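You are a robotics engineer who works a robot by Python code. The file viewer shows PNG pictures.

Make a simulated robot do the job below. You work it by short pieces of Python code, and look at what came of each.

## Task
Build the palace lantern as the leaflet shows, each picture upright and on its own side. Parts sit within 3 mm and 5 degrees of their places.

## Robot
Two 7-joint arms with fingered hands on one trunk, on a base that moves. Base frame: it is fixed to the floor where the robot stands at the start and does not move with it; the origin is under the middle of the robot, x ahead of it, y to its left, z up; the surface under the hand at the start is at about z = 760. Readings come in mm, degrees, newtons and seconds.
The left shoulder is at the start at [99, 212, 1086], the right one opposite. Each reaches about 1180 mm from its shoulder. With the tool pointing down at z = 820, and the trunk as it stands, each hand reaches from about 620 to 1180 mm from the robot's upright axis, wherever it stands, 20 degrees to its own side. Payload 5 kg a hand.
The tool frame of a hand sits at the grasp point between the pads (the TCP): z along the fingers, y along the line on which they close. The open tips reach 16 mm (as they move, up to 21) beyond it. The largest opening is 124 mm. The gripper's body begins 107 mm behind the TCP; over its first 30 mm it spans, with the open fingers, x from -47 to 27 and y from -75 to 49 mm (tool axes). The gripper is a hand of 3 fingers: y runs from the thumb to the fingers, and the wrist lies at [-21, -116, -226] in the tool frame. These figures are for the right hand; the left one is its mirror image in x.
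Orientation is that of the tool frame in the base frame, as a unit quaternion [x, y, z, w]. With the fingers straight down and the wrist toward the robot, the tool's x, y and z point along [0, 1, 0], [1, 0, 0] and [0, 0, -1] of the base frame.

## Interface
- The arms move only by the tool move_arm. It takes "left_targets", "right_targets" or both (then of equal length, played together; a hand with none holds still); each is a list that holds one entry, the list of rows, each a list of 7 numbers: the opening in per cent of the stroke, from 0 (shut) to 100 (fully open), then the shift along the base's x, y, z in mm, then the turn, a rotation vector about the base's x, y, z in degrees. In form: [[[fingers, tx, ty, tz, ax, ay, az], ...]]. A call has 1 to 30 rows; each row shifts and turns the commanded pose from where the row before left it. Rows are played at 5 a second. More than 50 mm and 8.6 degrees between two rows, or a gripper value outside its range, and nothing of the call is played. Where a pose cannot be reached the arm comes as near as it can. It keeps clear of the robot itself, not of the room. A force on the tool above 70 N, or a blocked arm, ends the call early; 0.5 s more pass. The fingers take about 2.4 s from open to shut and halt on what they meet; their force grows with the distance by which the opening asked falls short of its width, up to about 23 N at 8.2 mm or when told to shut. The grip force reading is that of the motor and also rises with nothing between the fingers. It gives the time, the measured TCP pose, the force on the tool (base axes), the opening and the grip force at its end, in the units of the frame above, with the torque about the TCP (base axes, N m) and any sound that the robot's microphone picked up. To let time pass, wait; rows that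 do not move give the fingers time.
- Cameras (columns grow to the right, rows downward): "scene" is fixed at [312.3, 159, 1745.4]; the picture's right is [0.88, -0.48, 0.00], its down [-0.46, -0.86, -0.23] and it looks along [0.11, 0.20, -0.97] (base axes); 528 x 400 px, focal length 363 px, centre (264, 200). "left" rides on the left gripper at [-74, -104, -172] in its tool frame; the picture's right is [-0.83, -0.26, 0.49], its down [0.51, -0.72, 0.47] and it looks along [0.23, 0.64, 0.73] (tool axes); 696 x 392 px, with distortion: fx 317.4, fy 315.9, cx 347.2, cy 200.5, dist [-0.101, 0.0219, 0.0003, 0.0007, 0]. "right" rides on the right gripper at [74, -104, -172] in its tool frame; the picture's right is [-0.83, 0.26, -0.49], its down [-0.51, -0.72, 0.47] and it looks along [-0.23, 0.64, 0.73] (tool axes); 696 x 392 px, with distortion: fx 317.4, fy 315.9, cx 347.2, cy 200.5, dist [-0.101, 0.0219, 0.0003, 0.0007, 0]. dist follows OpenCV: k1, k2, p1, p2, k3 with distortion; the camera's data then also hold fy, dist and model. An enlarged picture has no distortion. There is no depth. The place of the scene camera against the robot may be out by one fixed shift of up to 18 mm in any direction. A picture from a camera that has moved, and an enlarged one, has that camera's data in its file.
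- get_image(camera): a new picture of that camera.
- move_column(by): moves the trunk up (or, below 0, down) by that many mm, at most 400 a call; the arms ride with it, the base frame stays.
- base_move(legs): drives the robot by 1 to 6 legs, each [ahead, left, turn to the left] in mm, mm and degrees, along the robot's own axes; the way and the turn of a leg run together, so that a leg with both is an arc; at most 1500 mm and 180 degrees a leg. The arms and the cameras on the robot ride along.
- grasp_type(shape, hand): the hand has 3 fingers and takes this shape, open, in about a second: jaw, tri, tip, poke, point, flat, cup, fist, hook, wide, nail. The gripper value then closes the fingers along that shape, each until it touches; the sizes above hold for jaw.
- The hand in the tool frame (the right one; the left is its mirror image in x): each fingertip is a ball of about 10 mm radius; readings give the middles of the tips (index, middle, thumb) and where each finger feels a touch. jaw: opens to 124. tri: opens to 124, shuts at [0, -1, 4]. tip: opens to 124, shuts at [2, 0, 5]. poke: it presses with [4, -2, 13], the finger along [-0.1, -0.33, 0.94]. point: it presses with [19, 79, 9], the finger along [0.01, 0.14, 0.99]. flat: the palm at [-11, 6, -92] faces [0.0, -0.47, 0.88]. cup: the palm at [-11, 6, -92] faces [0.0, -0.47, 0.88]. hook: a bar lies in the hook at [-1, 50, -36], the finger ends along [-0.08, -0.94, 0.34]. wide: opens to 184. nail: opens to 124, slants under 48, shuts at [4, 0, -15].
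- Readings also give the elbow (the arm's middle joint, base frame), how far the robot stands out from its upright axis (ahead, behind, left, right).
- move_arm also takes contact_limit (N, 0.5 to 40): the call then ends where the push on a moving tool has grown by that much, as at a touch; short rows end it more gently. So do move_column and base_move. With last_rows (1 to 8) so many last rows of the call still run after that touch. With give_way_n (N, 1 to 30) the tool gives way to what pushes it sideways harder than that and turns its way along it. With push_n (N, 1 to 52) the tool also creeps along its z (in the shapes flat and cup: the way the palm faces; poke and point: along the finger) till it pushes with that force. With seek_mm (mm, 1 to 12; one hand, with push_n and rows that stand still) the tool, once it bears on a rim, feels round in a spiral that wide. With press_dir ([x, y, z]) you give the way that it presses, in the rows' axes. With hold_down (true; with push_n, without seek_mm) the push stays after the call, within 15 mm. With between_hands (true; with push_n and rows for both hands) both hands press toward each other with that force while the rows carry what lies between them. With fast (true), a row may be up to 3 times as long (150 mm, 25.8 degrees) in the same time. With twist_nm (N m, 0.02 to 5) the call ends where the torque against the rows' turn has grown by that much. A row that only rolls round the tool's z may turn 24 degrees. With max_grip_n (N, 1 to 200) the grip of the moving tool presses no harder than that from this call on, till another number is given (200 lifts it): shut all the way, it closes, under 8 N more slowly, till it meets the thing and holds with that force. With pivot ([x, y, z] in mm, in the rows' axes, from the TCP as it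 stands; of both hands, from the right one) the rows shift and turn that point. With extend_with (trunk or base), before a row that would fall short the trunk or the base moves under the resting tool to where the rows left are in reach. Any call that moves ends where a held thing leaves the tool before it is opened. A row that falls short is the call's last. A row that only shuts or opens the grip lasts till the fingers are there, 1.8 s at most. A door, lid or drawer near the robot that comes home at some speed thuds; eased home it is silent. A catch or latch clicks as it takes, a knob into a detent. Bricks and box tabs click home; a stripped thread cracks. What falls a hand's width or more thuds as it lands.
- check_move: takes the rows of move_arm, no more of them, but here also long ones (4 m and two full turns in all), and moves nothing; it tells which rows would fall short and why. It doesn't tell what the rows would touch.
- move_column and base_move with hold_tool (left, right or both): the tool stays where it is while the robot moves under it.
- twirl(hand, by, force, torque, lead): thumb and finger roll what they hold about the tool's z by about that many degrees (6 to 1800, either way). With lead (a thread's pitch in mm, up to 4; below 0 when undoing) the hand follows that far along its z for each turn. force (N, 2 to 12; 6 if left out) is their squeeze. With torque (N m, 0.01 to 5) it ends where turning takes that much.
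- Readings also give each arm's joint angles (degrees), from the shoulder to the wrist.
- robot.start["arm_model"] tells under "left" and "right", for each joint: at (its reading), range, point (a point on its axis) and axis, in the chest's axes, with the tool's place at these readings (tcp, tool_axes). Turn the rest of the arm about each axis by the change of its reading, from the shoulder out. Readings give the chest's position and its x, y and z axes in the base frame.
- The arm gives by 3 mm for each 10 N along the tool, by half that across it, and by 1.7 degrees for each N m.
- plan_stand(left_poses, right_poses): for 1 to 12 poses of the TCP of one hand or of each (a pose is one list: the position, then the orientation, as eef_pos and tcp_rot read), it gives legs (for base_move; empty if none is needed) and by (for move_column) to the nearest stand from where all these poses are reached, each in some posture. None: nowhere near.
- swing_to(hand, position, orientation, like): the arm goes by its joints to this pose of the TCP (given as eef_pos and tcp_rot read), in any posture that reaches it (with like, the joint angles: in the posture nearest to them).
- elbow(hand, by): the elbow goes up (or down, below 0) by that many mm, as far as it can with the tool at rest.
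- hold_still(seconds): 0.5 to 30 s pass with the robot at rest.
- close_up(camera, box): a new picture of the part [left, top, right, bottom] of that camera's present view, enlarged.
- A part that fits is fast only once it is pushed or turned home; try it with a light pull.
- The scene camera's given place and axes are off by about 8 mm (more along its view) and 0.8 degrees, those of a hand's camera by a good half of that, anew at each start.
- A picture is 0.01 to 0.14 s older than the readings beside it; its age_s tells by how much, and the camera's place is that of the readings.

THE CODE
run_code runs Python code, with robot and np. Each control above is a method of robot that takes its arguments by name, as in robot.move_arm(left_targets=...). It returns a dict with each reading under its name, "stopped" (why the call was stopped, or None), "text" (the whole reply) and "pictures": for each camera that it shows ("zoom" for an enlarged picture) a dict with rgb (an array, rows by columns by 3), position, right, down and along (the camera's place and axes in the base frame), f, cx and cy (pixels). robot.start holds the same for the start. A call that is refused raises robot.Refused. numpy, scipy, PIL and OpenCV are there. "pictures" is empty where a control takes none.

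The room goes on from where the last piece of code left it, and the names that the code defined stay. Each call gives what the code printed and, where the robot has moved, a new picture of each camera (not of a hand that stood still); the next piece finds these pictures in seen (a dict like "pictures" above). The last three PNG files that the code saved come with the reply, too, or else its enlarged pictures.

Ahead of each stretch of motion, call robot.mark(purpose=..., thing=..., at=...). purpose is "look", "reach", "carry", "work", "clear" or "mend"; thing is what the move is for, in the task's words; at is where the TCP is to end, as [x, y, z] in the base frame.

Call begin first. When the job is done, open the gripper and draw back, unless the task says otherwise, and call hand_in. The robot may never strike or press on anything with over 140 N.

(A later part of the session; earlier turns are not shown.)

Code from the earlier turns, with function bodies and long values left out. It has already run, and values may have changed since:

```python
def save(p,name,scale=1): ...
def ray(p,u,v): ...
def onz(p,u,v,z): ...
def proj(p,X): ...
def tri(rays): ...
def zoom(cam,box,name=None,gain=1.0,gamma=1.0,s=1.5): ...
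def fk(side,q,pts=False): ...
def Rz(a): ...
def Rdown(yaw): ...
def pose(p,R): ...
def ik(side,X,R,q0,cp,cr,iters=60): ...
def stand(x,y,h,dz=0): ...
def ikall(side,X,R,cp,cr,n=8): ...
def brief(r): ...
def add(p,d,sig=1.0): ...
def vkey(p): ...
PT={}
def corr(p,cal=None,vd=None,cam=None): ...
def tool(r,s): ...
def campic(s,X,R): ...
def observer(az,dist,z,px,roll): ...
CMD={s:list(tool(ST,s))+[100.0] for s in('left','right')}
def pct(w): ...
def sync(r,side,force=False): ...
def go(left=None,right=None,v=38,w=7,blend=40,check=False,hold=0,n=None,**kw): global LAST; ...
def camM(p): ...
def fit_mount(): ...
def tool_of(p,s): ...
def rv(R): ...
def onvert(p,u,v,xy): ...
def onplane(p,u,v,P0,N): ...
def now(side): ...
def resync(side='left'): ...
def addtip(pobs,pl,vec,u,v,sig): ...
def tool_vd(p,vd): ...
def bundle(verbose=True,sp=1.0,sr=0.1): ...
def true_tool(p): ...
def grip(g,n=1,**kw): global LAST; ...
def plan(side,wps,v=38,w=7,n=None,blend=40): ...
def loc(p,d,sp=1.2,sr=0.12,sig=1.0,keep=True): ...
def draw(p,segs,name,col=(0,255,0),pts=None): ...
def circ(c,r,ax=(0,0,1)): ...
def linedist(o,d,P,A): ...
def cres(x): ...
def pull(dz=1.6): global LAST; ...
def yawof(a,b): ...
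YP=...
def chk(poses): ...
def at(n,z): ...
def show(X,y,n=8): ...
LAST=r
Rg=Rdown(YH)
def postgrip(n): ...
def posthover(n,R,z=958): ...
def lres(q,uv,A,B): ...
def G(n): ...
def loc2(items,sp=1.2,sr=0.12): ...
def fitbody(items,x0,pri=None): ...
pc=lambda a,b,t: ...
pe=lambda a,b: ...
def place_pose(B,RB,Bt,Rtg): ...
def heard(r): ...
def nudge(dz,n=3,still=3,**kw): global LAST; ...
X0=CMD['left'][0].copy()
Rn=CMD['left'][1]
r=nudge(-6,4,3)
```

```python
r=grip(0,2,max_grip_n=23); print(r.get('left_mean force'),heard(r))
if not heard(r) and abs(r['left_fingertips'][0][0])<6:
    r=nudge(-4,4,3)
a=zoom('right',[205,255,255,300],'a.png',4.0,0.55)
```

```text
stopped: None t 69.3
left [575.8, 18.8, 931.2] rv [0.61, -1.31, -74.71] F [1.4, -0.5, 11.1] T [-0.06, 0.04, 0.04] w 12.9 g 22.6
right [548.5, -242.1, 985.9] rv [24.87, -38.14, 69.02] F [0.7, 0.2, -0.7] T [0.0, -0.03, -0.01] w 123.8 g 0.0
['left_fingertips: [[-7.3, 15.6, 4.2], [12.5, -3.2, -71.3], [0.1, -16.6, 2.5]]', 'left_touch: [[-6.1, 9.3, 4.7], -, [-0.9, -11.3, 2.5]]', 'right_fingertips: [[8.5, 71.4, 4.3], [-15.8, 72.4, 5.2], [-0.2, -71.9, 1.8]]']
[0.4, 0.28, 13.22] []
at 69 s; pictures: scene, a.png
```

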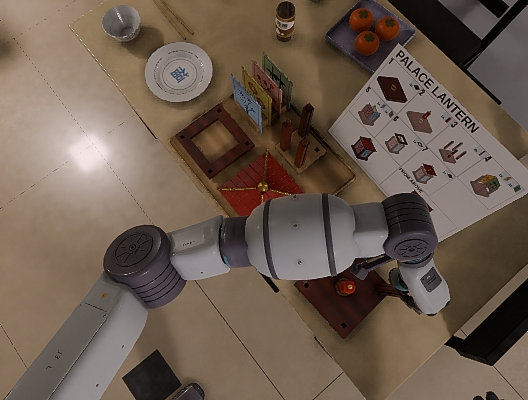

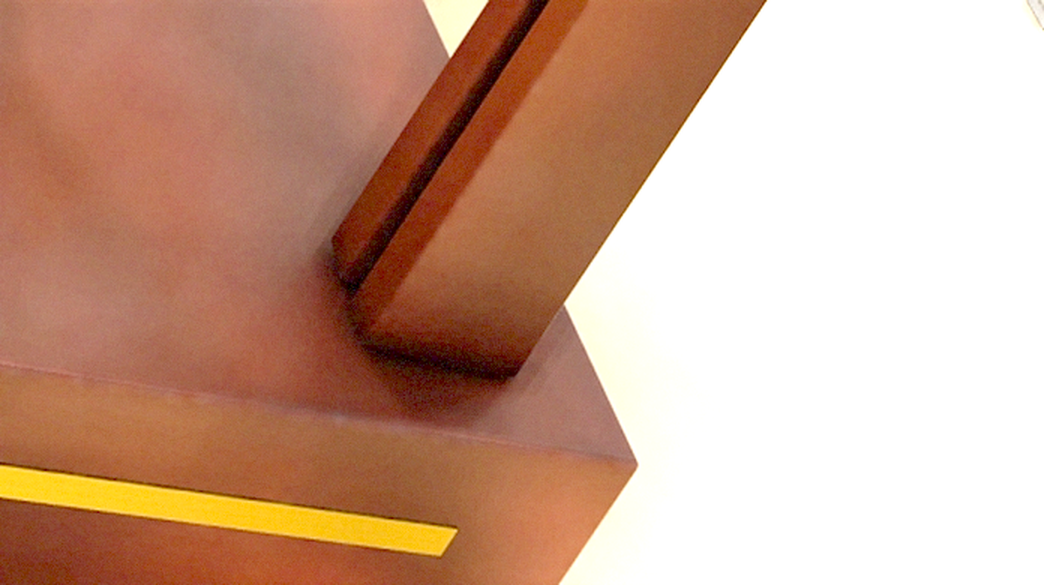

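```python
X0=CMD['left'][0].copy(); Rn=CMD['left'][1]; print(X0)
robot.mark(purpose='work',thing='post',at=[X0[0],X0[1],955])
r=go([(X0+[0,0,7],Rn,0)],v=4,max_grip_n=12)
r=grip(pct(30),1)
Xt=np.array([PT['hFR'][0],PT['hFR'][1],953.])-Rn@[-1,-0.5,4]
r=go([(np.r_[X0[:2],945],Rn,pct(30)),(Xt,Rn,pct(28))],v=12,blend=3)
a=zoom('right',[225,160,290,225],'a.png',3.0,0.6)
b=zoom('left',[300,215,450,340],'b.png',3.5,0.6)
```

```text
[576.   19.1 923.6]
stopped: None t 70.4
left [574.4, 16.5, 932.1] rv [0.52, -1.05, -74.82] F [-0.3, -0.6, 0.6] T [0.0, -0.01, 0.0] w 12.1 g 12.8
right [546.8, -241.6, 985.3] rv [24.87, -38.14, 69.02] F [-0.3, -0.4, 0.5] T [0.01, -0.01, -0.01] w 123.8 g 0.0
 err left [-1.6 -2.6  1.5] q [86.9, 27.8, -54.9, 75.5, 88.1, -77.0, -50.1] tips [[-2.2, 15.3, 4.6], [12.5, -3.2, -71.3], [-1.4, -16.4, 3.0]]
['left_touch: [[-3.2, 9.8, 5.6], -, [-0.7, -11.3, 3.4]]', "left joints allow a turn about the tool's z of: [120.0, -210.0]"]
stopped: None t 72.1
left [574.5, 16.4, 932.0] rv [0.44, -1.13, -74.82] F [-1.3, -0.2, -0.7] T [-0.03, -0.03, 0.0] w 29.0 g 0.1
right [546.8, -241.6, 985.0] rv [24.87, -38.14, 69.02] F [-0.2, 0.4, 0.3] T [0.0, 0.01, 0.03] w 123.8 g 0.0
['left_fingertips: [[-1.6, 25.4, 5.7], [11.3, -4.1, -59.8], [-0.5, -26.6, 4.1]]', 'right_fingertips: [[8.5, 71.4, 4.3], [-15.8, 72.4, 5.2], [-0.2, -71.9, 1.8]]']
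stopped: None t 73.2
left [574.8, 23.4, 956.8] rv [0.44, -1.13, -74.82] F [0.5, 0.4, -0.3] T [0.0, 0.02, -0.03] w 27.7 g 0.1
right [546.8, -241.6, 984.9] rv [24.87, -38.14, 69.02] F [0.5, 0.3, -0.9] T [-0.02, 0.04, 0.04] w 123.8 g 0.1
 err left [-0.   0.4 -0.2] q [88.1, 28.3, -54.0, 76.4, 88.7, -78.7, -49.0] tips [[-1.4, 24.9, 6.4], [13.2, -4.4, -56.8], [0.2, -24.6, 3.4]]
["left joints allow a turn about the tool's z of: [120.0, -210.0]"]
at 73 s; pictures: scene, left, a.png, b.png
```

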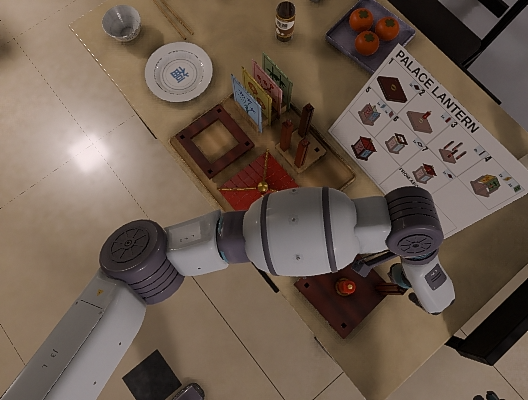

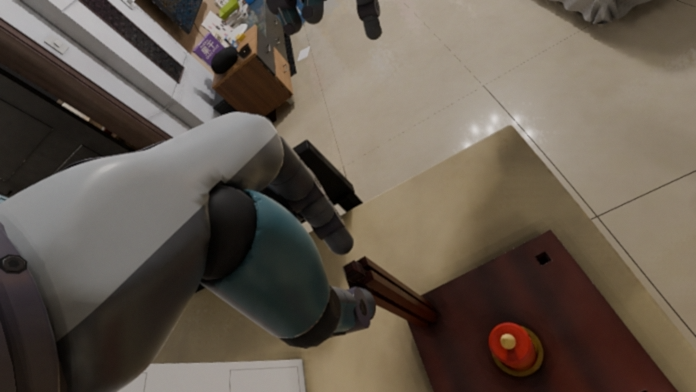

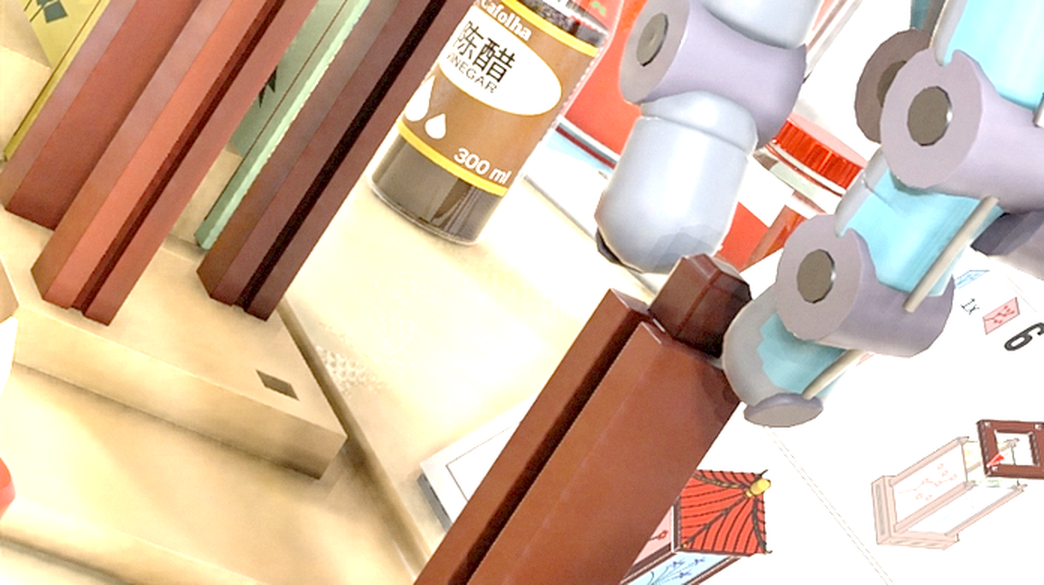

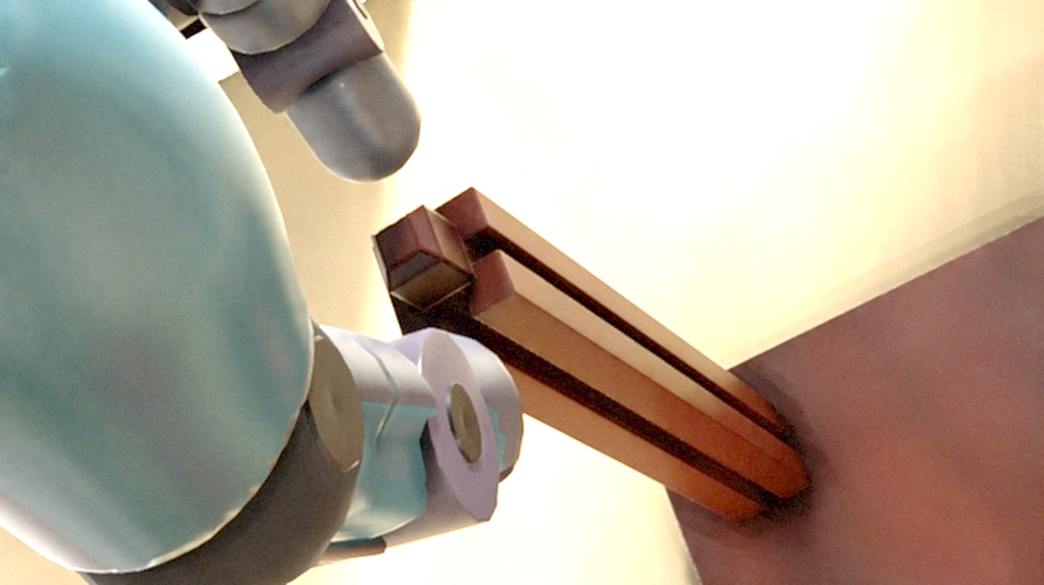

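```python
c=zoom('left',[480,200,696,392],'c.png',2.6,0.6)
R9=zoom('right',[150,120,330,300],'b.png',2.4,0.65)
R9z=zoom('right',[205,255,255,300],'a.png',4.0,0.55)
```

```text
at 73 s; pictures: c.png, b.png, a.png
```

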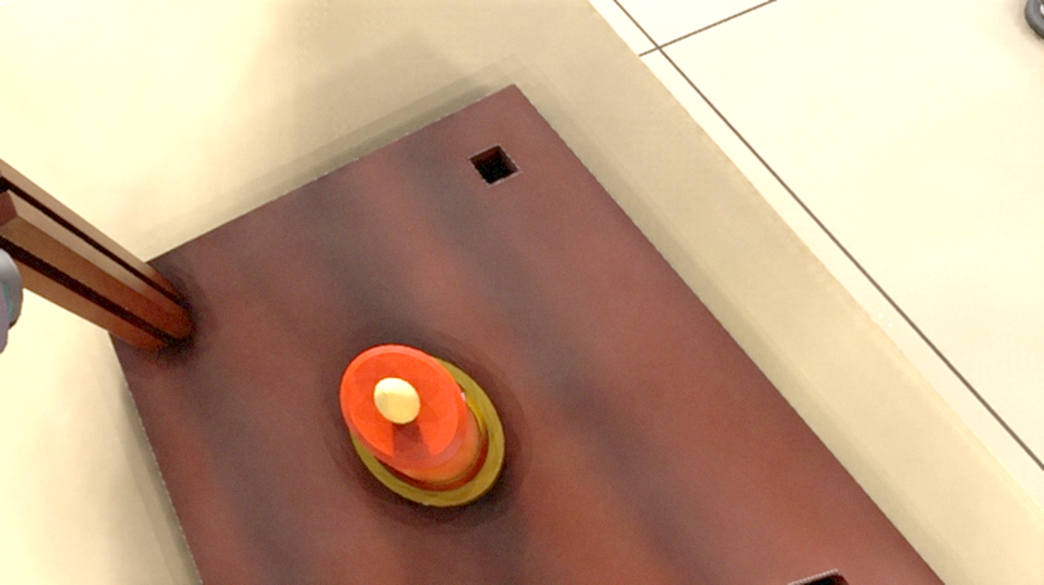

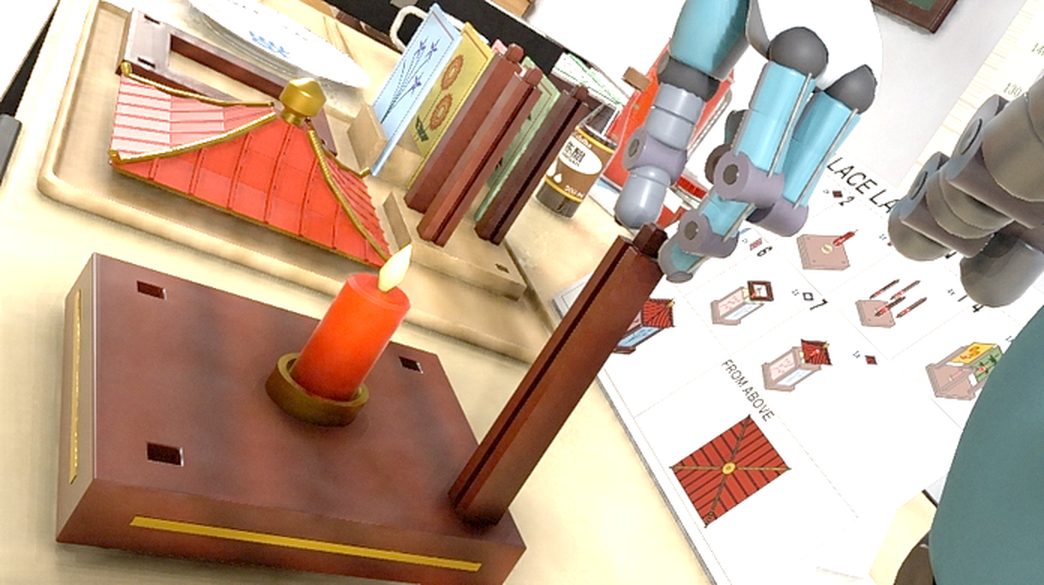

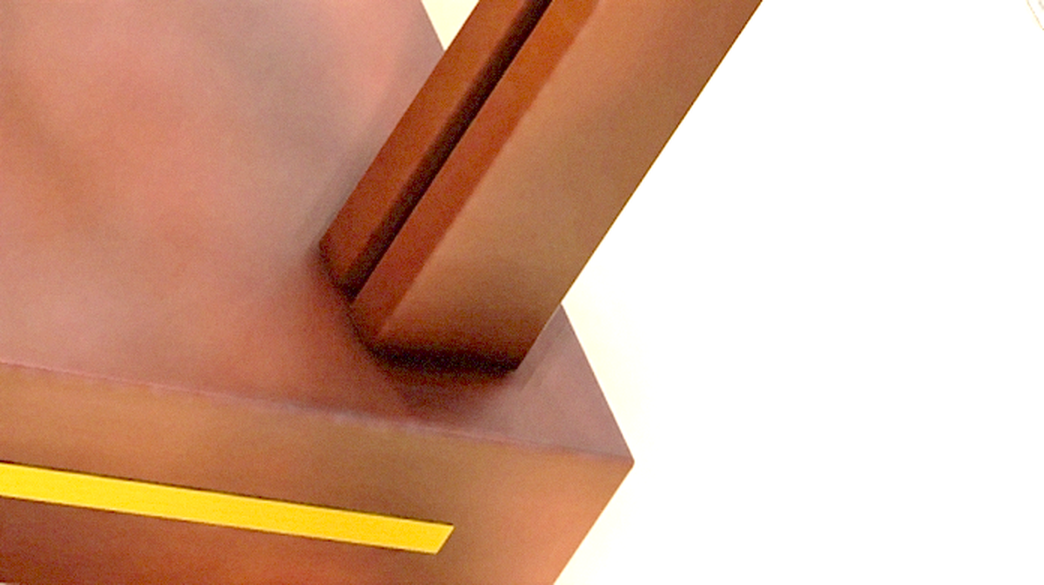

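```python
loc2([(R9,'cNL',(94,253)),(R9,'hNL',(151,290)),(R9,'hNR',(165,454)),(R9,'hFL',(410.5,364.5)),(R9z,'cFR',(634,462)),(R9,'cNR',(95,479))])
loc2([(c,'cNR',(515,84)),(c,'hNR',(494.5,164.5)),(b,('cNR','cFR'),(1040,217)),(b,('cNR','cFR'),(727,369)),(b,('cFL','cFR'),(665,485)),(c,('cFL','cFR'),(201,582)),(c,('cNL','cNR'),(940,582))])
B,RB,ex=fitbody([(R9z,pc(-1,-1,0),(375,353)),(R9z,pc(1,-1,0),(516,372)),(R9z,pc(-1,1,0),(318,247)),(R9z,pe(1,-1),(761,0)),(R9z,pe(-1,1),(477,0)),
 (a,pc(-1,1,1),(611,289)),(a,pc(-1,-1,1),(662,338)),(a,pe(1,-1),(740,402)),(a,pe(-1,1),(416,582)),
 (b,pc(-1,-1,1),(472,187)),(b,pc(-1,1,1),(513,291)),(b,pc(-1,1,0),(811,485)),(b,pc(1,1,0),(731,523)),(b,pe(-1,-1),(727,369)),(b,pe(1,1),(523,412))],np.r_[at('hFR',793),0,0,0,9.75,150],pri=[9,9,9,9,9,9,.05,.3])
X,R=true_tool(b); print(X,R.T@(B+RB@[0,0,150]-X))
```

```text
loc right [0.41, -0.75, 0.14, 0.02, -0.06, 0.05] res [0.2, -1.0, -0.3, 0.2, -0.4, 0.5, -0.5, -0.2, 0.2, -0.1, 0.4, 0.6]
loc left [-0.11, 0.94, 0.49, 0.06, 0.01, 0.28] res [-0.3, -0.4, -1.0, 0.4, -1.1, 0.4, -0.7, 0.7, 1.0]
fit [573.88, 23.51, 792.68, -0.16, -0.07, 3.22, 9.73, 150.38] 
 sd [0.1, 0.16, 0.11, 0.08, 0.06, 0.38, 0.03, 0.21] 
 res [-4.2, -0.6, -0.5, -0.4, 1.9, -0.5, 2.4, 4.7, -0.4, -3.1, 0.6, 4.7, -0.4, -0.7, 0.1, -1.2, 1.6, 0.8, 0.3, -1.6, 5.8, -0.6, -2.5, -0.7, 0.0, 0.0, -0.0, -0.0, -0.0, 0.4, -0.4, 1.3]
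[575.2  24.4 958.1] [-2.  -0.  15.4]
at 73 s; pictures: none, as the robot has not moved
```

```python
X0=CMD['left'][0]+Rn@[-1,0,0]+[0,0,-2]
Rn=Rdown(YP-90)
r=go([(X0,Rn,pct(22))],v=4)
r=grip(0,2,max_grip_n=12)
r=go([(X0+[0,0,-22],Rn,0)],v=2,contact_limit=26,hold=0)
a=zoom('right',[225,160,290,225],'a.png',3.0,0.6)
b=zoom('right',[205,255,255,300],'b.png',4.0,0.55)
```

```text
stopped: None t 73.9
left [573.4, 21.9, 954.6] rv [-0.17, -0.17, -75.75] F [0.2, -0.5, -1.2] T [0.03, -0.01, 0.01] w 22.6 g 0.5
right [547.0, -241.8, 984.8] rv [24.87, -38.14, 69.02] F [-0.5, -0.2, 0.0] T [0.02, 0.0, -0.03] w 123.8 g 0.1
 err left [-0.4 -0.9 -0.4] q [88.5, 27.7, -54.2, 75.0, 89.5, -79.9, -50.0] tips [[-2.3, 19.9, 3.9], [12.2, -3.0, -56.9], [0.5, -22.6, 3.3]]
["left joints allow a turn about the tool's z of: [120.0, -210.0]"]
stopped: None t 75.4
left [573.1, 21.8, 954.9] rv [-0.26, -0.26, -75.75] F [-0.3, -0.5, 0.7] T [-0.05, 0.01, 0.05] w 3.7 g 11.8
right [546.7, -241.7, 984.9] rv [24.87, -38.14, 69.02] F [0.1, -0.7, -0.3] T [-0.03, 0.0, -0.01] w 123.8 g 0.0
['left_fingertips: [[-3.6, 9.8, 5.2], [12.9, -5.0, -64.9], [-0.3, -14.8, 2.7]]', 'left_touch: [[-3.3, 4.4, 7.1], -, [-0.3, -6.9, 3.7]]', 'right_fingertips: [[8.5, 71.4, 4.3], [-15.8, 72.4, 5.2], [-0.2, -71.9, 1.8]]']
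stopped: stopped in row 11 (left hand): the force on the tool changed by as much as was asked; the commanded pose now lies on the row's line, as far along as the tool got t 78.1
left [572.2, 21.2, 955.0] rv [-0.52, -0.7, -75.86] F [0.5, -0.4, 4.4] T [-0.08, -0.03, 0.01] w 4.7 g 12.2
right [546.6, -241.8, 984.8] rv [24.96, -38.05, 69.03] F [-0.9, 0.0, 0.8] T [0.03, -0.06, 0.0] w 123.8 g 0.1
 err left [0. 0. 0.] q [88.0, 27.5, -53.6, 74.9, 89.4, -79.8, -50.2] tips [[-3.3, 8.5, 4.8], [13.5, -3.5, -71.4], [1.7, -15.4, 3.1]]
['left_touch: [[-2.9, 3.9, 8.7], -, [0.1, -7.0, 3.0]]', "left joints allow a turn about the tool's z of: [120.0, -210.0]", "stopped in row 11 (left hand): the force on the tool changed by as much as was asked; the commanded pose now lies on the row's line, as far along as the tool got"]
at 78 s; pictures: scene, left, a.png, b.png
```

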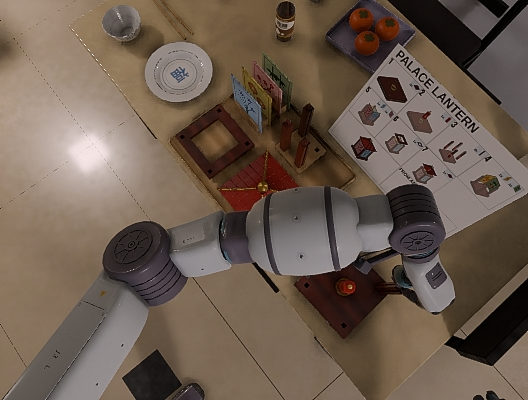

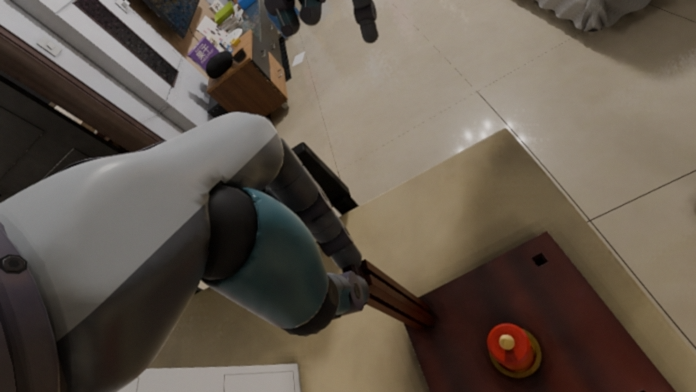

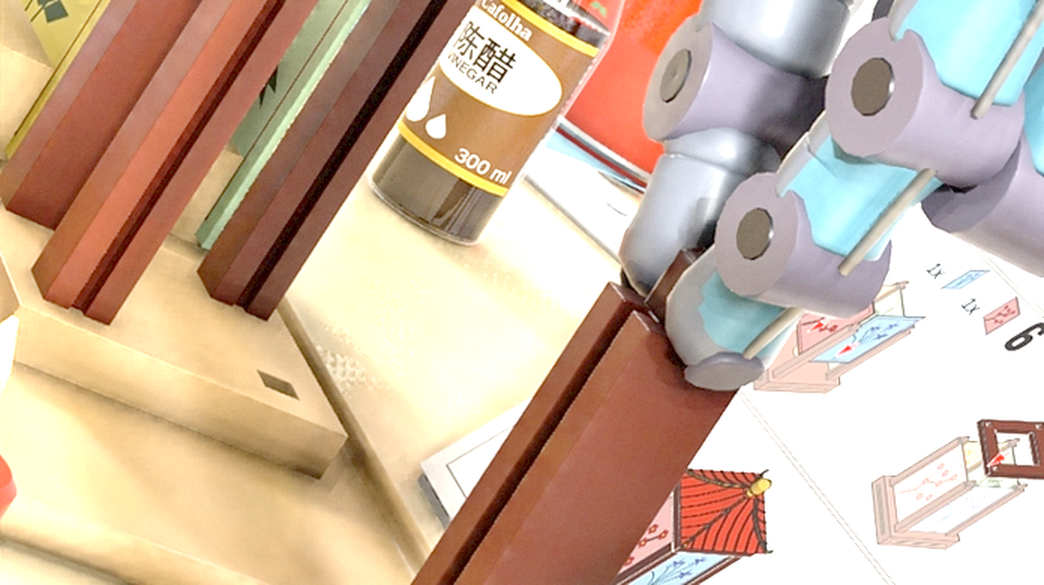

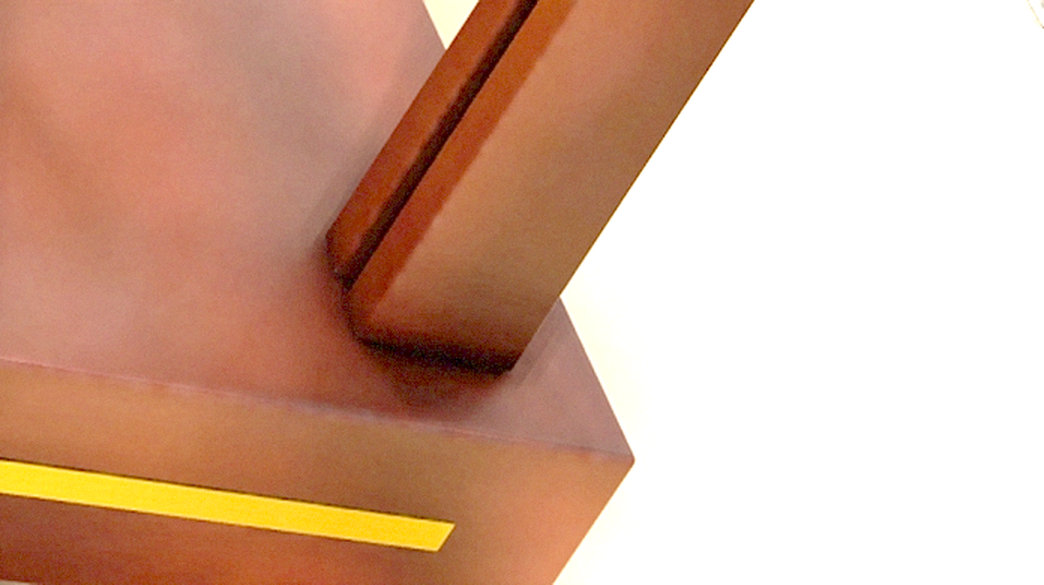

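```python
Ra,Rb=a,b
Lb=zoom('left',[300,215,450,340],'a.png',3.5,0.6)
c=zoom('left',[480,200,696,392],'c.png',2.6,0.6)
R9=zoom('right',[150,120,330,300],'b.png',2.4,0.65)
```

```text
at 78 s; pictures: a.png, c.png, b.png
```

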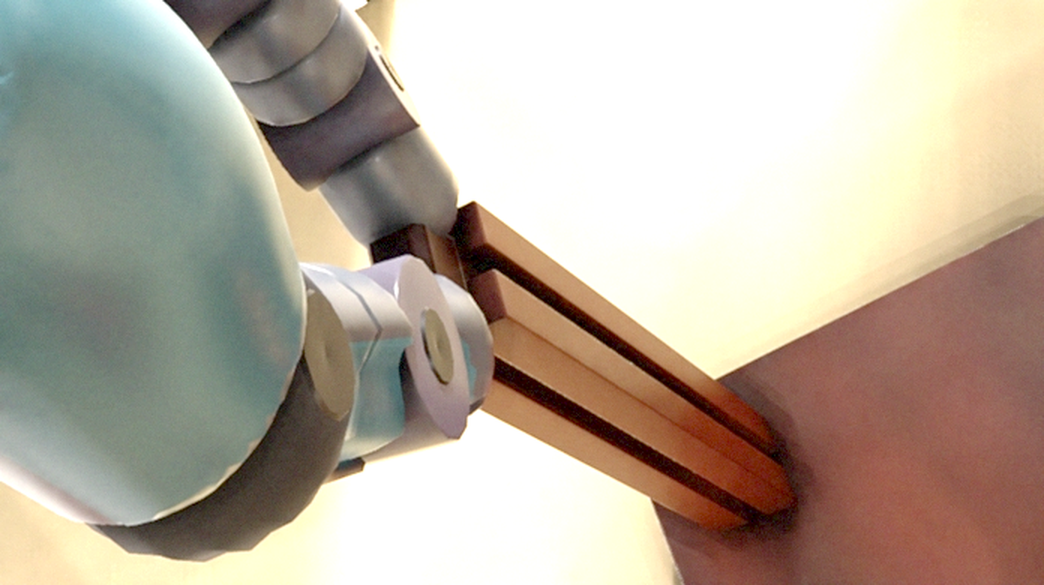

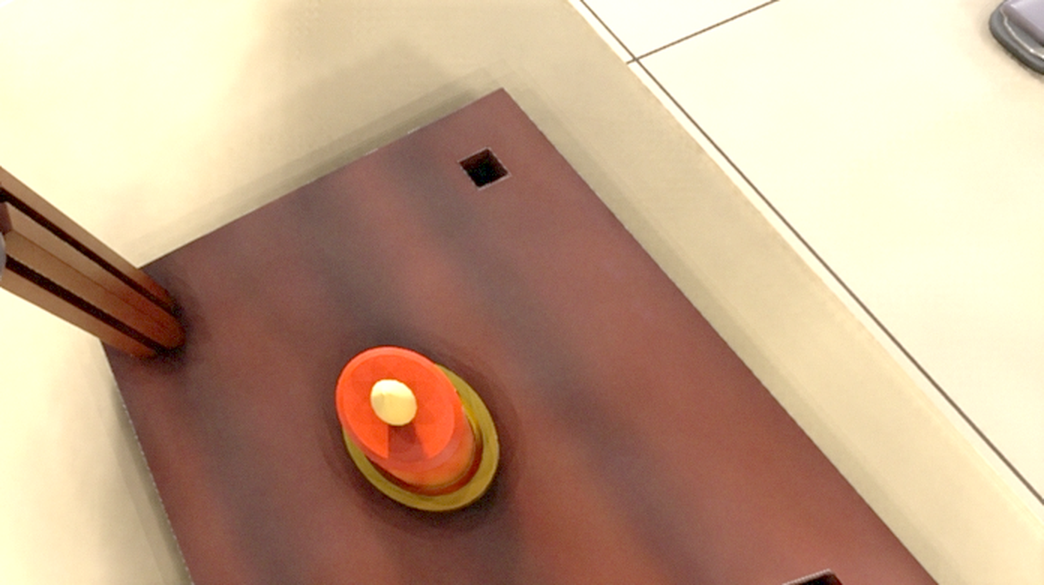

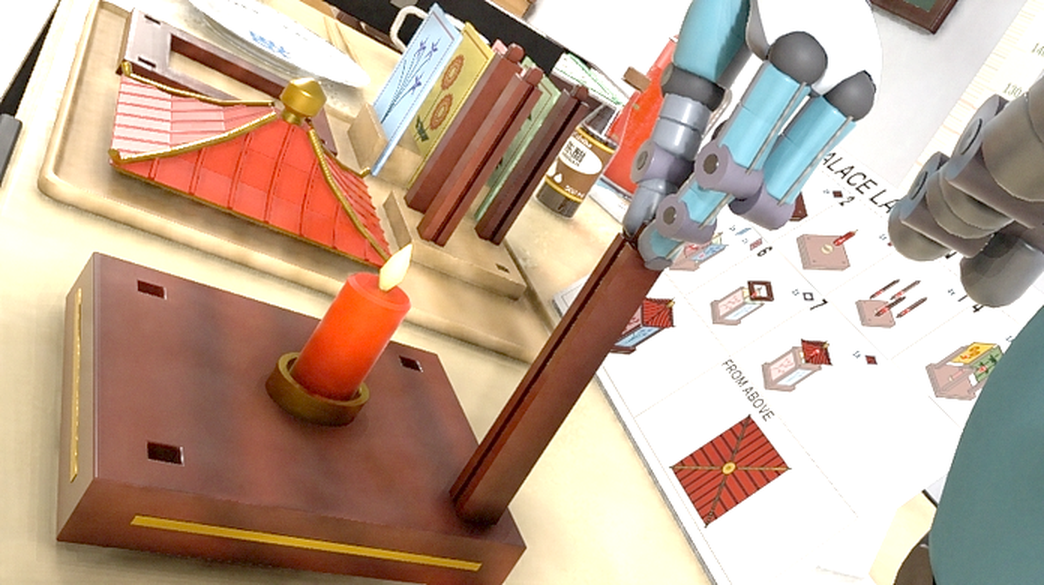

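```python
loc2([(R9,'cNL',(94.5,252.5)),(R9,'hNL',(151.5,289.5)),(R9,'hNR',(165,453)),(R9,'hFL',(411,363.5)),(Rb,'cFR',(635,460)),(R9,'cNR',(95,478))])
loc2([(c,'cNR',(502,87)),(c,'hNR',(484,168.5)),(Lb,('cNR','cFR'),(1040,219)),(Lb,('cNR','cFR'),(719,380)),(Lb,('cFL','cFR'),(651,497)),(c,('cFL','cFR'),(192,582)),(c,('cNL','cNR'),(935,582))])
B,RB,ex=fitbody([(Rb,pc(-1,-1,0),(360,341)),(Rb,pc(1,-1,0),(510,372)),(Rb,pc(-1,1,0),(325,239)),(Rb,pe(1,-1),(753,0)),(Rb,pe(-1,1),(479,0)),
 (Ra,pc(-1,1,1),(610,282)),(Ra,pe(1,-1),(738,392)),(Ra,pe(-1,1),(412,582)),
 (Lb,pc(-1,-1,1),(473,202)),(Lb,pc(-1,1,1),(506,316)),(Lb,pc(-1,1,0),(797,503)),(Lb,pc(1,1,0),(711,534)),(Lb,pe(-1,-1),(719,380)),(Lb,pe(1,1),(481,408))],np.r_[at('hFR',793),0,0,0,9.75,150],pri=[9,9,9,9,9,9,.05,.3])
X,R=true_tool(Lb); print(X,R.T@(B+RB@[0,0,150]-X),CMD['left'][0])
```

```text
loc right [0.78, -0.46, 0.06, 0.01, -0.04, 0.06] res [0.1, -1.2, -0.4, 0.0, -0.2, 0.6, -0.7, 0.3, 0.1, -0.1, 0.6, 0.6]
loc left [-0.81, 0.36, -0.03, 0.05, 0.03, 0.1] res [0.3, 0.9, -1.2, 0.2, -0.7, 0.8, -0.7, 1.2, 1.0]
fit [573.55, 23.41, 792.88, -0.71, 0.0, -3.42, 9.73, 149.96] 
 sd [0.08, 0.15, 0.1, 0.07, 0.05, 0.34, 0.03, 0.16] 
 res [-0.8, -1.0, -0.3, -0.0, 0.1, -0.1, 2.6, 2.2, -0.0, -0.7, -0.2, 0.8, 1.1, -0.8, 0.9, -0.4, 1.3, -0.6, 8.6, -0.9, -3.3, -2.1, -0.0, 0.0, -0.0, -0.1, 0.0, -0.4, -0.3, -0.1]
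[574.7  23.1 956.1] [-1.  -2.6 13.2] [572.2  21.2 955. ]
at 78 s; pictures: none, as the robot has not moved
```

```python
X0,Rn=CMD['left'][0].copy(),CMD['left'][1]
top=B+RB@[0,0,158]; topt=at('hFR',top[2]); D=Rz(3.3)
X1=X0+(topt-top)+(D@(X-top)-(X-top)); Rn=D@Rn
r=go([(X1+[0,0,1.5],Rn,0),(X1+[0,0,-11],Rn,0)],v=3,w=1.2,blend=1,hold=2)
b=zoom('right',[205,255,255,300],'b.png',4.0,0.55)
```

```text
stopped: None t 80.3
left [576.1, 19.4, 953.9] rv [0.09, -0.61, -72.64] F [0.8, 0.3, 22.9] T [-0.14, 0.02, 0.04] w 4.7 g 12.1
right [545.8, -242.1, 985.5] rv [24.97, -38.25, 68.98] F [0.2, 0.0, -0.6] T [0.02, 0.0, 0.0] w 123.8 g 0.0
 err left [3.1 0.2 9.9] q [87.5, 27.8, -53.7, 76.3, 87.4, -78.1, -46.7] tips [[-3.5, 7.5, 5.0], [13.5, -3.5, -71.4], [0.7, -16.1, 2.6]]
['left_mean force: [0.53, -0.32, 23.18]', 'left_touch: [[-3.3, 5.2, 9.6], -, [0.4, -7.9, 4.1]]', "left joints allow a turn about the tool's z of: [120.0, -210.0]"]
at 80 s; pictures: scene, left, b.png
```

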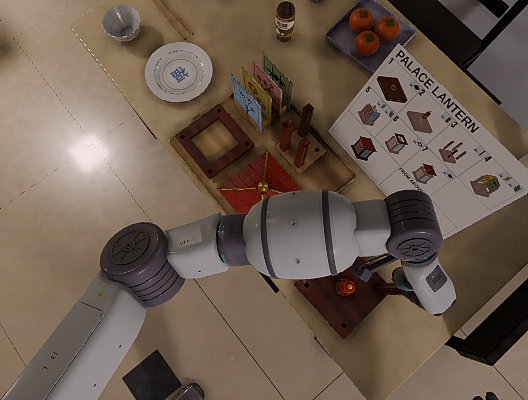

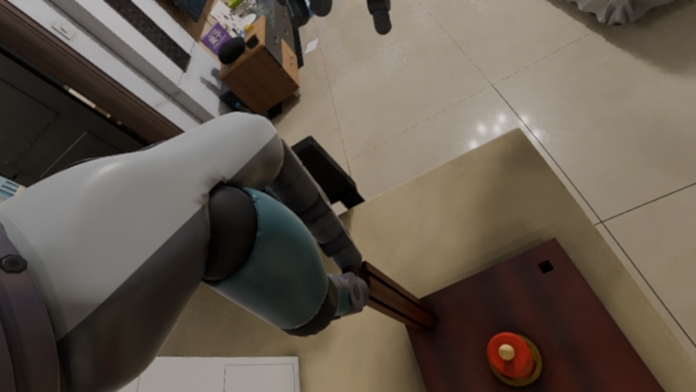

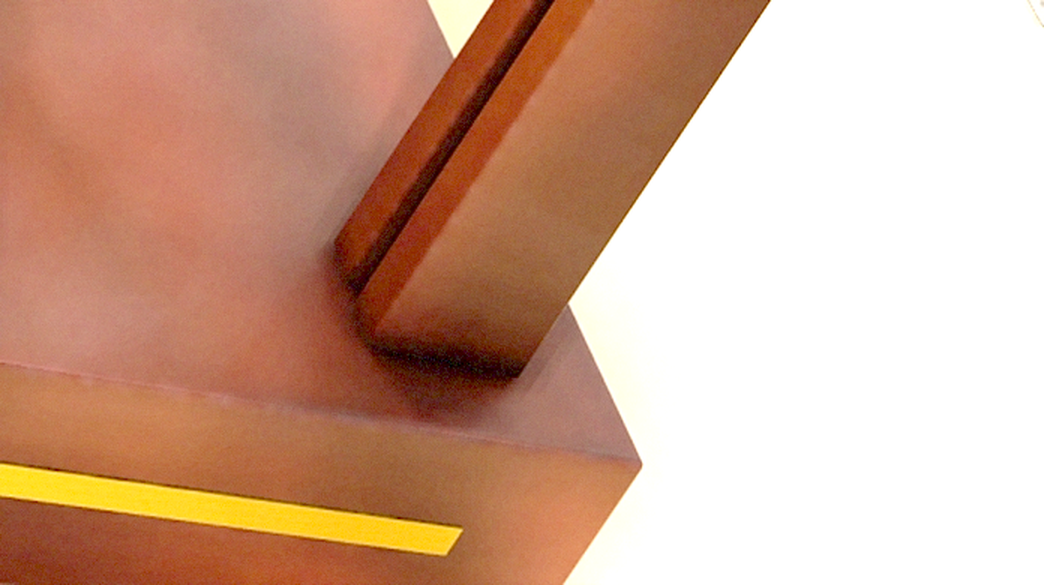

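```python
r=nudge(-8,4,2)
b=zoom('right',[205,255,255,300],'b.png',4.0,0.55)
```

```text
stopped: None t 81.6
left [574.1, 17.7, 953.8] rv [0.0, -1.04, -72.64] F [2.1, 0.3, 34.2] T [-0.22, 0.05, 0.02] w 5.4 g 12.2
right [545.6, -241.9, 985.2] rv [24.97, -38.25, 68.98] F [0.3, 0.7, 0.7] T [-0.04, -0.03, 0.0] w 123.8 g 0.0
[1.92, -0.86, 34.94] [] [[-4.3, 8.4, 5.3], [13.5, -3.5, -71.4], [0.7, -16.1, 2.6]] [[-3.6, 4.6, 8.9], None, [-0.2, -8.4, 3.6]]
at 82 s; pictures: scene, b.png
```

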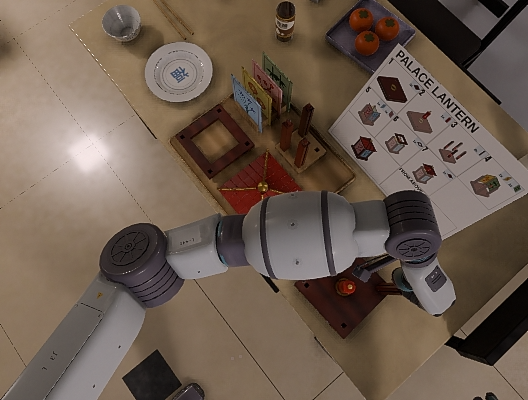

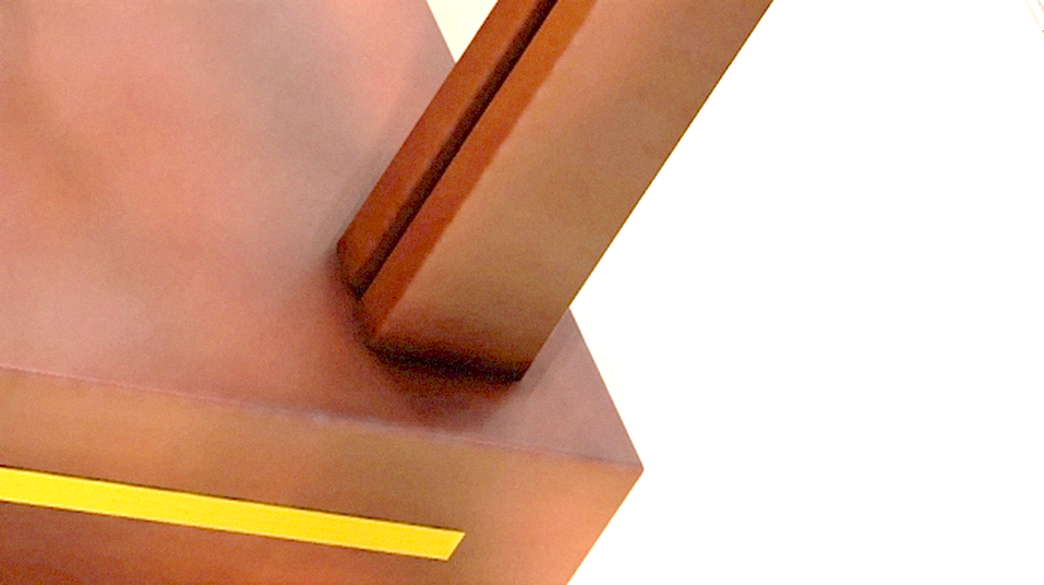

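```python
robot.mark(purpose='clear',thing='post',at=list(X1+[0,0,60]))
r=go([(X1+[0,0,1.5],Rn,0)],v=7)
r=grip(pct(30),1)
def postgrip(n,oy=1.0): return at(n,921)-Rg@[-1,oy,4]
Xg=postgrip('pA')
robot.mark(purpose='reach',thing='post',at=list(Xg))
r=go([(X1+[0,0,40],Rn,pct(30),20),(X1+[-3,50,70],Rz(10)@Rn,pct(34)),(Xg+[0,-30,85],Rg,pct(34)),(Xg+[0,0,50],Rg,pct(34),20)],v=40,blend=22,hold=2)
a=zoom('left',[300,170,560,392],'a.png',2.4,0.65)
b=zoom('scene',[275,225,410,345],'b.png',1.9,0.7)
```

```text
stopped: None t 82.9
left [574.9, 20.2, 954.6] rv [-0.09, -0.26, -72.51] F [0.9, -0.2, 2.1] T [-0.13, 0.0, 0.02] w 4.5 g 11.6
right [547.7, -242.0, 984.9] rv [25.05, -38.15, 69.12] F [0.4, -1.3, -0.4] T [0.02, 0.01, 0.01] w 123.8 g 0.1
 err left [ 1.9  1.  -1.9] q [87.7, 27.8, -53.5, 76.4, 87.2, -78.7, -46.4] tips [[-3.0, 7.6, 5.3], [13.5, -3.5, -71.4], [0.7, -16.1, 2.6]]
['left_touch: [[-3.3, 3.9, 7.8], -, [-0.2, -8.5, 3.3]]', "left joints allow a turn about the tool's z of: [120.0, -210.0]"]
stopped: None t 84.6
left [574.8, 20.6, 953.3] rv [0.17, 0.0, -72.51] F [-0.4, 0.8, 0.8] T [0.0, -0.01, -0.03] w 31.2 g 0.0
right [546.2, -241.7, 984.2] rv [25.05, -37.98, 69.14] F [-0.9, 0.0, -0.3] T [0.03, -0.01, 0.01] w 123.8 g 0.2
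['left_fingertips: [[-0.9, 24.7, 4.9], [13.8, -5.1, -59.2], [-0.3, -25.3, 4.1]]', 'right_fingertips: [[8.5, 71.4, 4.3], [-15.8, 72.4, 5.2], [-0.2, -71.9, 1.8]]']
stopped: None t 88.9
left [550.3, 471.9, 973.0] rv [-0.24, 0.89, 10.07] F [-0.8, 0.7, 0.1] T [0.03, -0.01, -0.05] w 34.4 g 0.1
right [546.2, -241.8, 983.7] rv [25.05, -37.98, 69.14] F [0.4, -0.6, -0.3] T [-0.04, -0.01, -0.01] w 123.8 g 0.1
 err left [ 1.5  0.9 -2. ] q [83.8, 53.8, -46.7, 74.0, 61.7, -65.3, 10.5] tips [[-1.5, 27.2, 5.0], [13.2, -4.3, -57.0], [0.1, -28.1, 3.2]]
['left_mean force: [0.27, -0.13, 0.07]', "left joints allow a turn about the tool's z of: [70.0, -140.0]"]
at 89 s; pictures: scene, left, a.png, b.png
```

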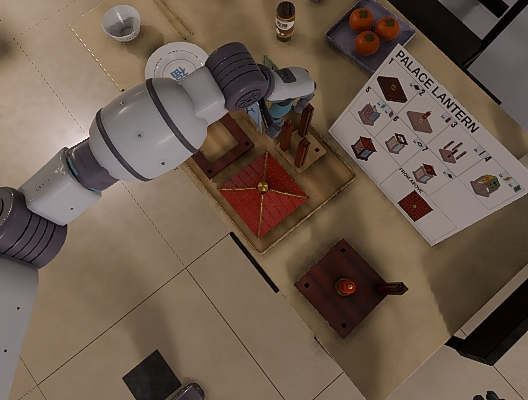

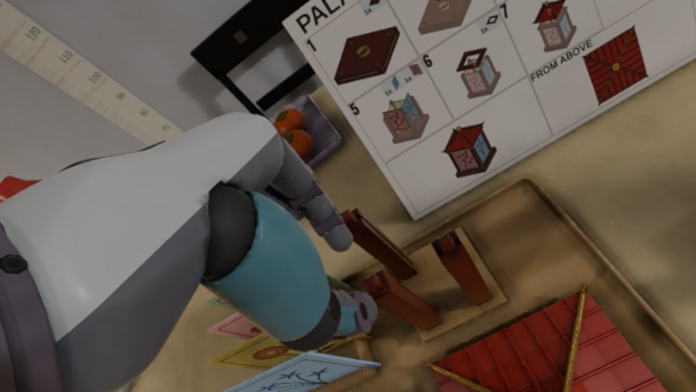

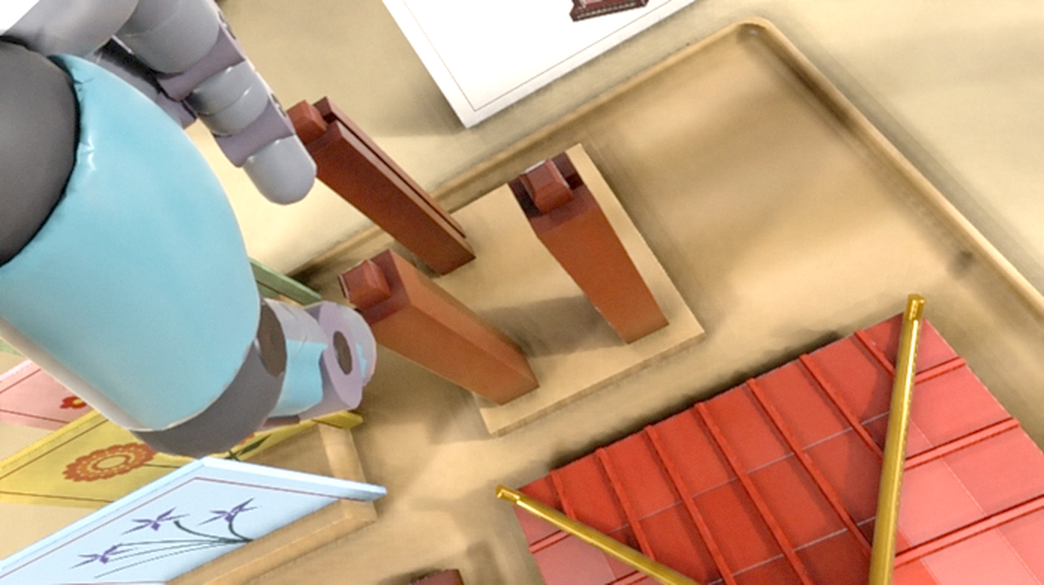

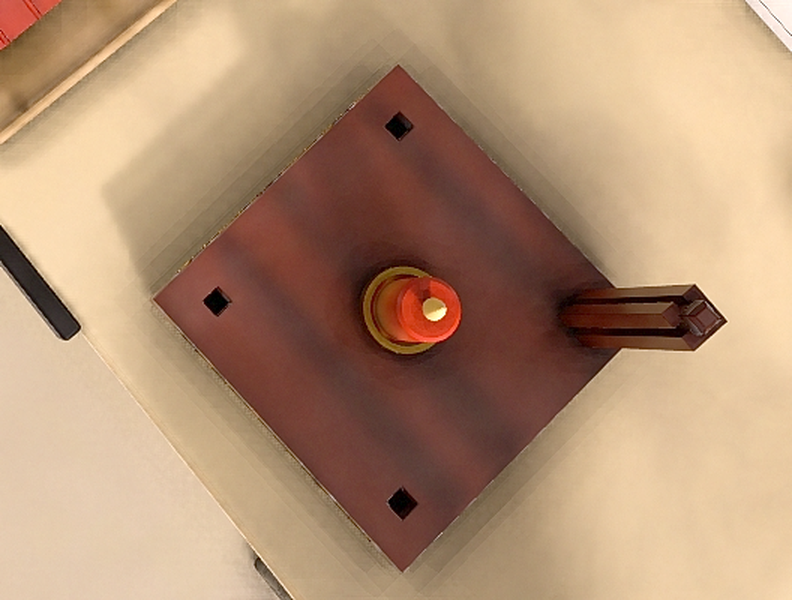

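```python
loc(a,dict(pA=(355,285),pB=(541,177),holdFR=(580,143),holdNR=(705,335),holdNL=(487,433),bTR=(204,458),rFL=(499,490),rFR=(917,298)),sig=1.5,keep=False)
X,R=true_tool(a); print(X,rv(R),CMD['left'][0],rv(CMD['left'][1]))
```

```text
loc left [1.28, 0.4, 1.27, 0.04, 0.09, 0.0] res [0.7, -5.6, -0.7, 1.8, 0.7, 1.6, -2.6, -2.7, 4.2, 1.0, -2.2, 1.3, 0.1, 1.7, 0.1, 1.2]
[552.3 473.3 973.6] [-0.2, 0.86, 9.95] [548.8 471.  975. ] [0.0, 0.0, 10.37]
at 89 s; pictures: none, as the robot has not moved
```

```python
CMD['left'][0]=0.7*X+0.3*np.array(LAST['left_eef_pos']); CMD['left'][1]=R
r=go([(Xg+[0,0,35],Rg,pct(33)),(Xg,Rg,pct(32))],v=14,blend=5)
r=grip(0,3,max_grip_n=7)
tp=r['left_fingertips']
assert abs(tp[0][0]-tp[2][0])<5 and r['left_grip_force']>4
Rt=Rdown(YP); Xh=at('hNR',954)-Rt@[-1,1,4]
robot.mark(purpose='carry',thing='post',at=list(Xh))
X0=CMD['left'][0].copy()
r=go([(X0+[0,0,25],Rg,0,10),(X0+[-8,0,75],Rg,0,22),(np.array([495,420,1060.]),Rg,0),(np.array([430,110,1060.]),Rt,0),(Xh+[-4,10,60],Rt,0),(Xh,Rt,0,18)],v=38,blend=25,hold=2)
La=zoom('left',[320,235,450,340],'a.png',3.5,0.6)
Lc=zoom('left',[330,120,600,392],'b.png',2.6,0.6)
Ra=zoom('right',[95,135,255,300],'c.png',2.8,0.6)
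```

```text
stopped: None t 90.4
left [548.0, 471.6, 924.5] rv [0.16, -0.16, 10.55] F [1.0, -0.5, 0.0] T [0.01, 0.02, 0.0] w 32.9 g 0.1
right [546.1, -241.6, 983.8] rv [25.05, -37.98, 69.14] F [0.1, 0.1, 0.0] T [-0.02, -0.01, 0.03] w 123.8 g 0.1
 err left [-0.8  0.6 -0.5] q [80.3, 54.1, -48.0, 74.3, 60.1, -60.0, 12.2] tips [[-1.9, 25.9, 4.6], [13.2, -4.3, -57.0], [0.7, -26.8, 2.9]]
["left joints allow a turn about the tool's z of: [70.0, -140.0]"]
stopped: None t 92.3
left [548.2, 471.5, 924.5] rv [0.16, -0.16, 10.55] F [-0.7, -0.9, 0.8] T [0.0, -0.02, 0.03] w 19.4 g 7.1
right [546.2, -241.6, 983.7] rv [25.05, -37.98, 69.14] F [-0.3, 0.3, 0.1] T [0.02, 0.04, -0.01] w 123.8 g 0.1
['left_fingertips: [[-2.2, 16.3, 5.5], [12.4, -3.5, -66.9], [-1.1, -19.1, 3.7]]', 'left_touch: [[-2.6, 10.4, 5.3], -, [-0.2, -10.8, 2.9]]', 'right_fingertips: [[8.5, 71.4, 4.3], [-15.8, 72.4, 5.2], [-0.2, -71.9, 1.8]]']
stopped: None t 97.7
left [445.2, -8.5, 956.5] rv [0.16, 0.16, 14.06] F [-0.1, 1.0, -1.1] T [-0.02, -0.03, 0.0] w 19.4 g 7.2
right [545.9, -241.6, 983.8] rv [25.05, -37.98, 69.14] F [0.1, -0.3, 0.0] T [0.02, -0.01, 0.04] w 123.8 g 0.2
 err left [-1.1 -1.  -1.5] q [81.4, 35.7, -62.0, 118.9, 33.3, -96.4, 67.7] tips [[-2.2, 16.3, 5.5], [13.0, -3.3, -69.8], [-0.1, -17.1, 3.3]]
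['left_mean force: [0.08, 0.25, -0.44]', 'left_touch: [[-1.7, 10.9, 4.4], -, [-0.1, -10.6, 3.2]]', "left joints allow a turn about the tool's z of: [240.0, -90.0]"]
at 98 s; pictures: scene, left, a.png, b.png, c.png
```

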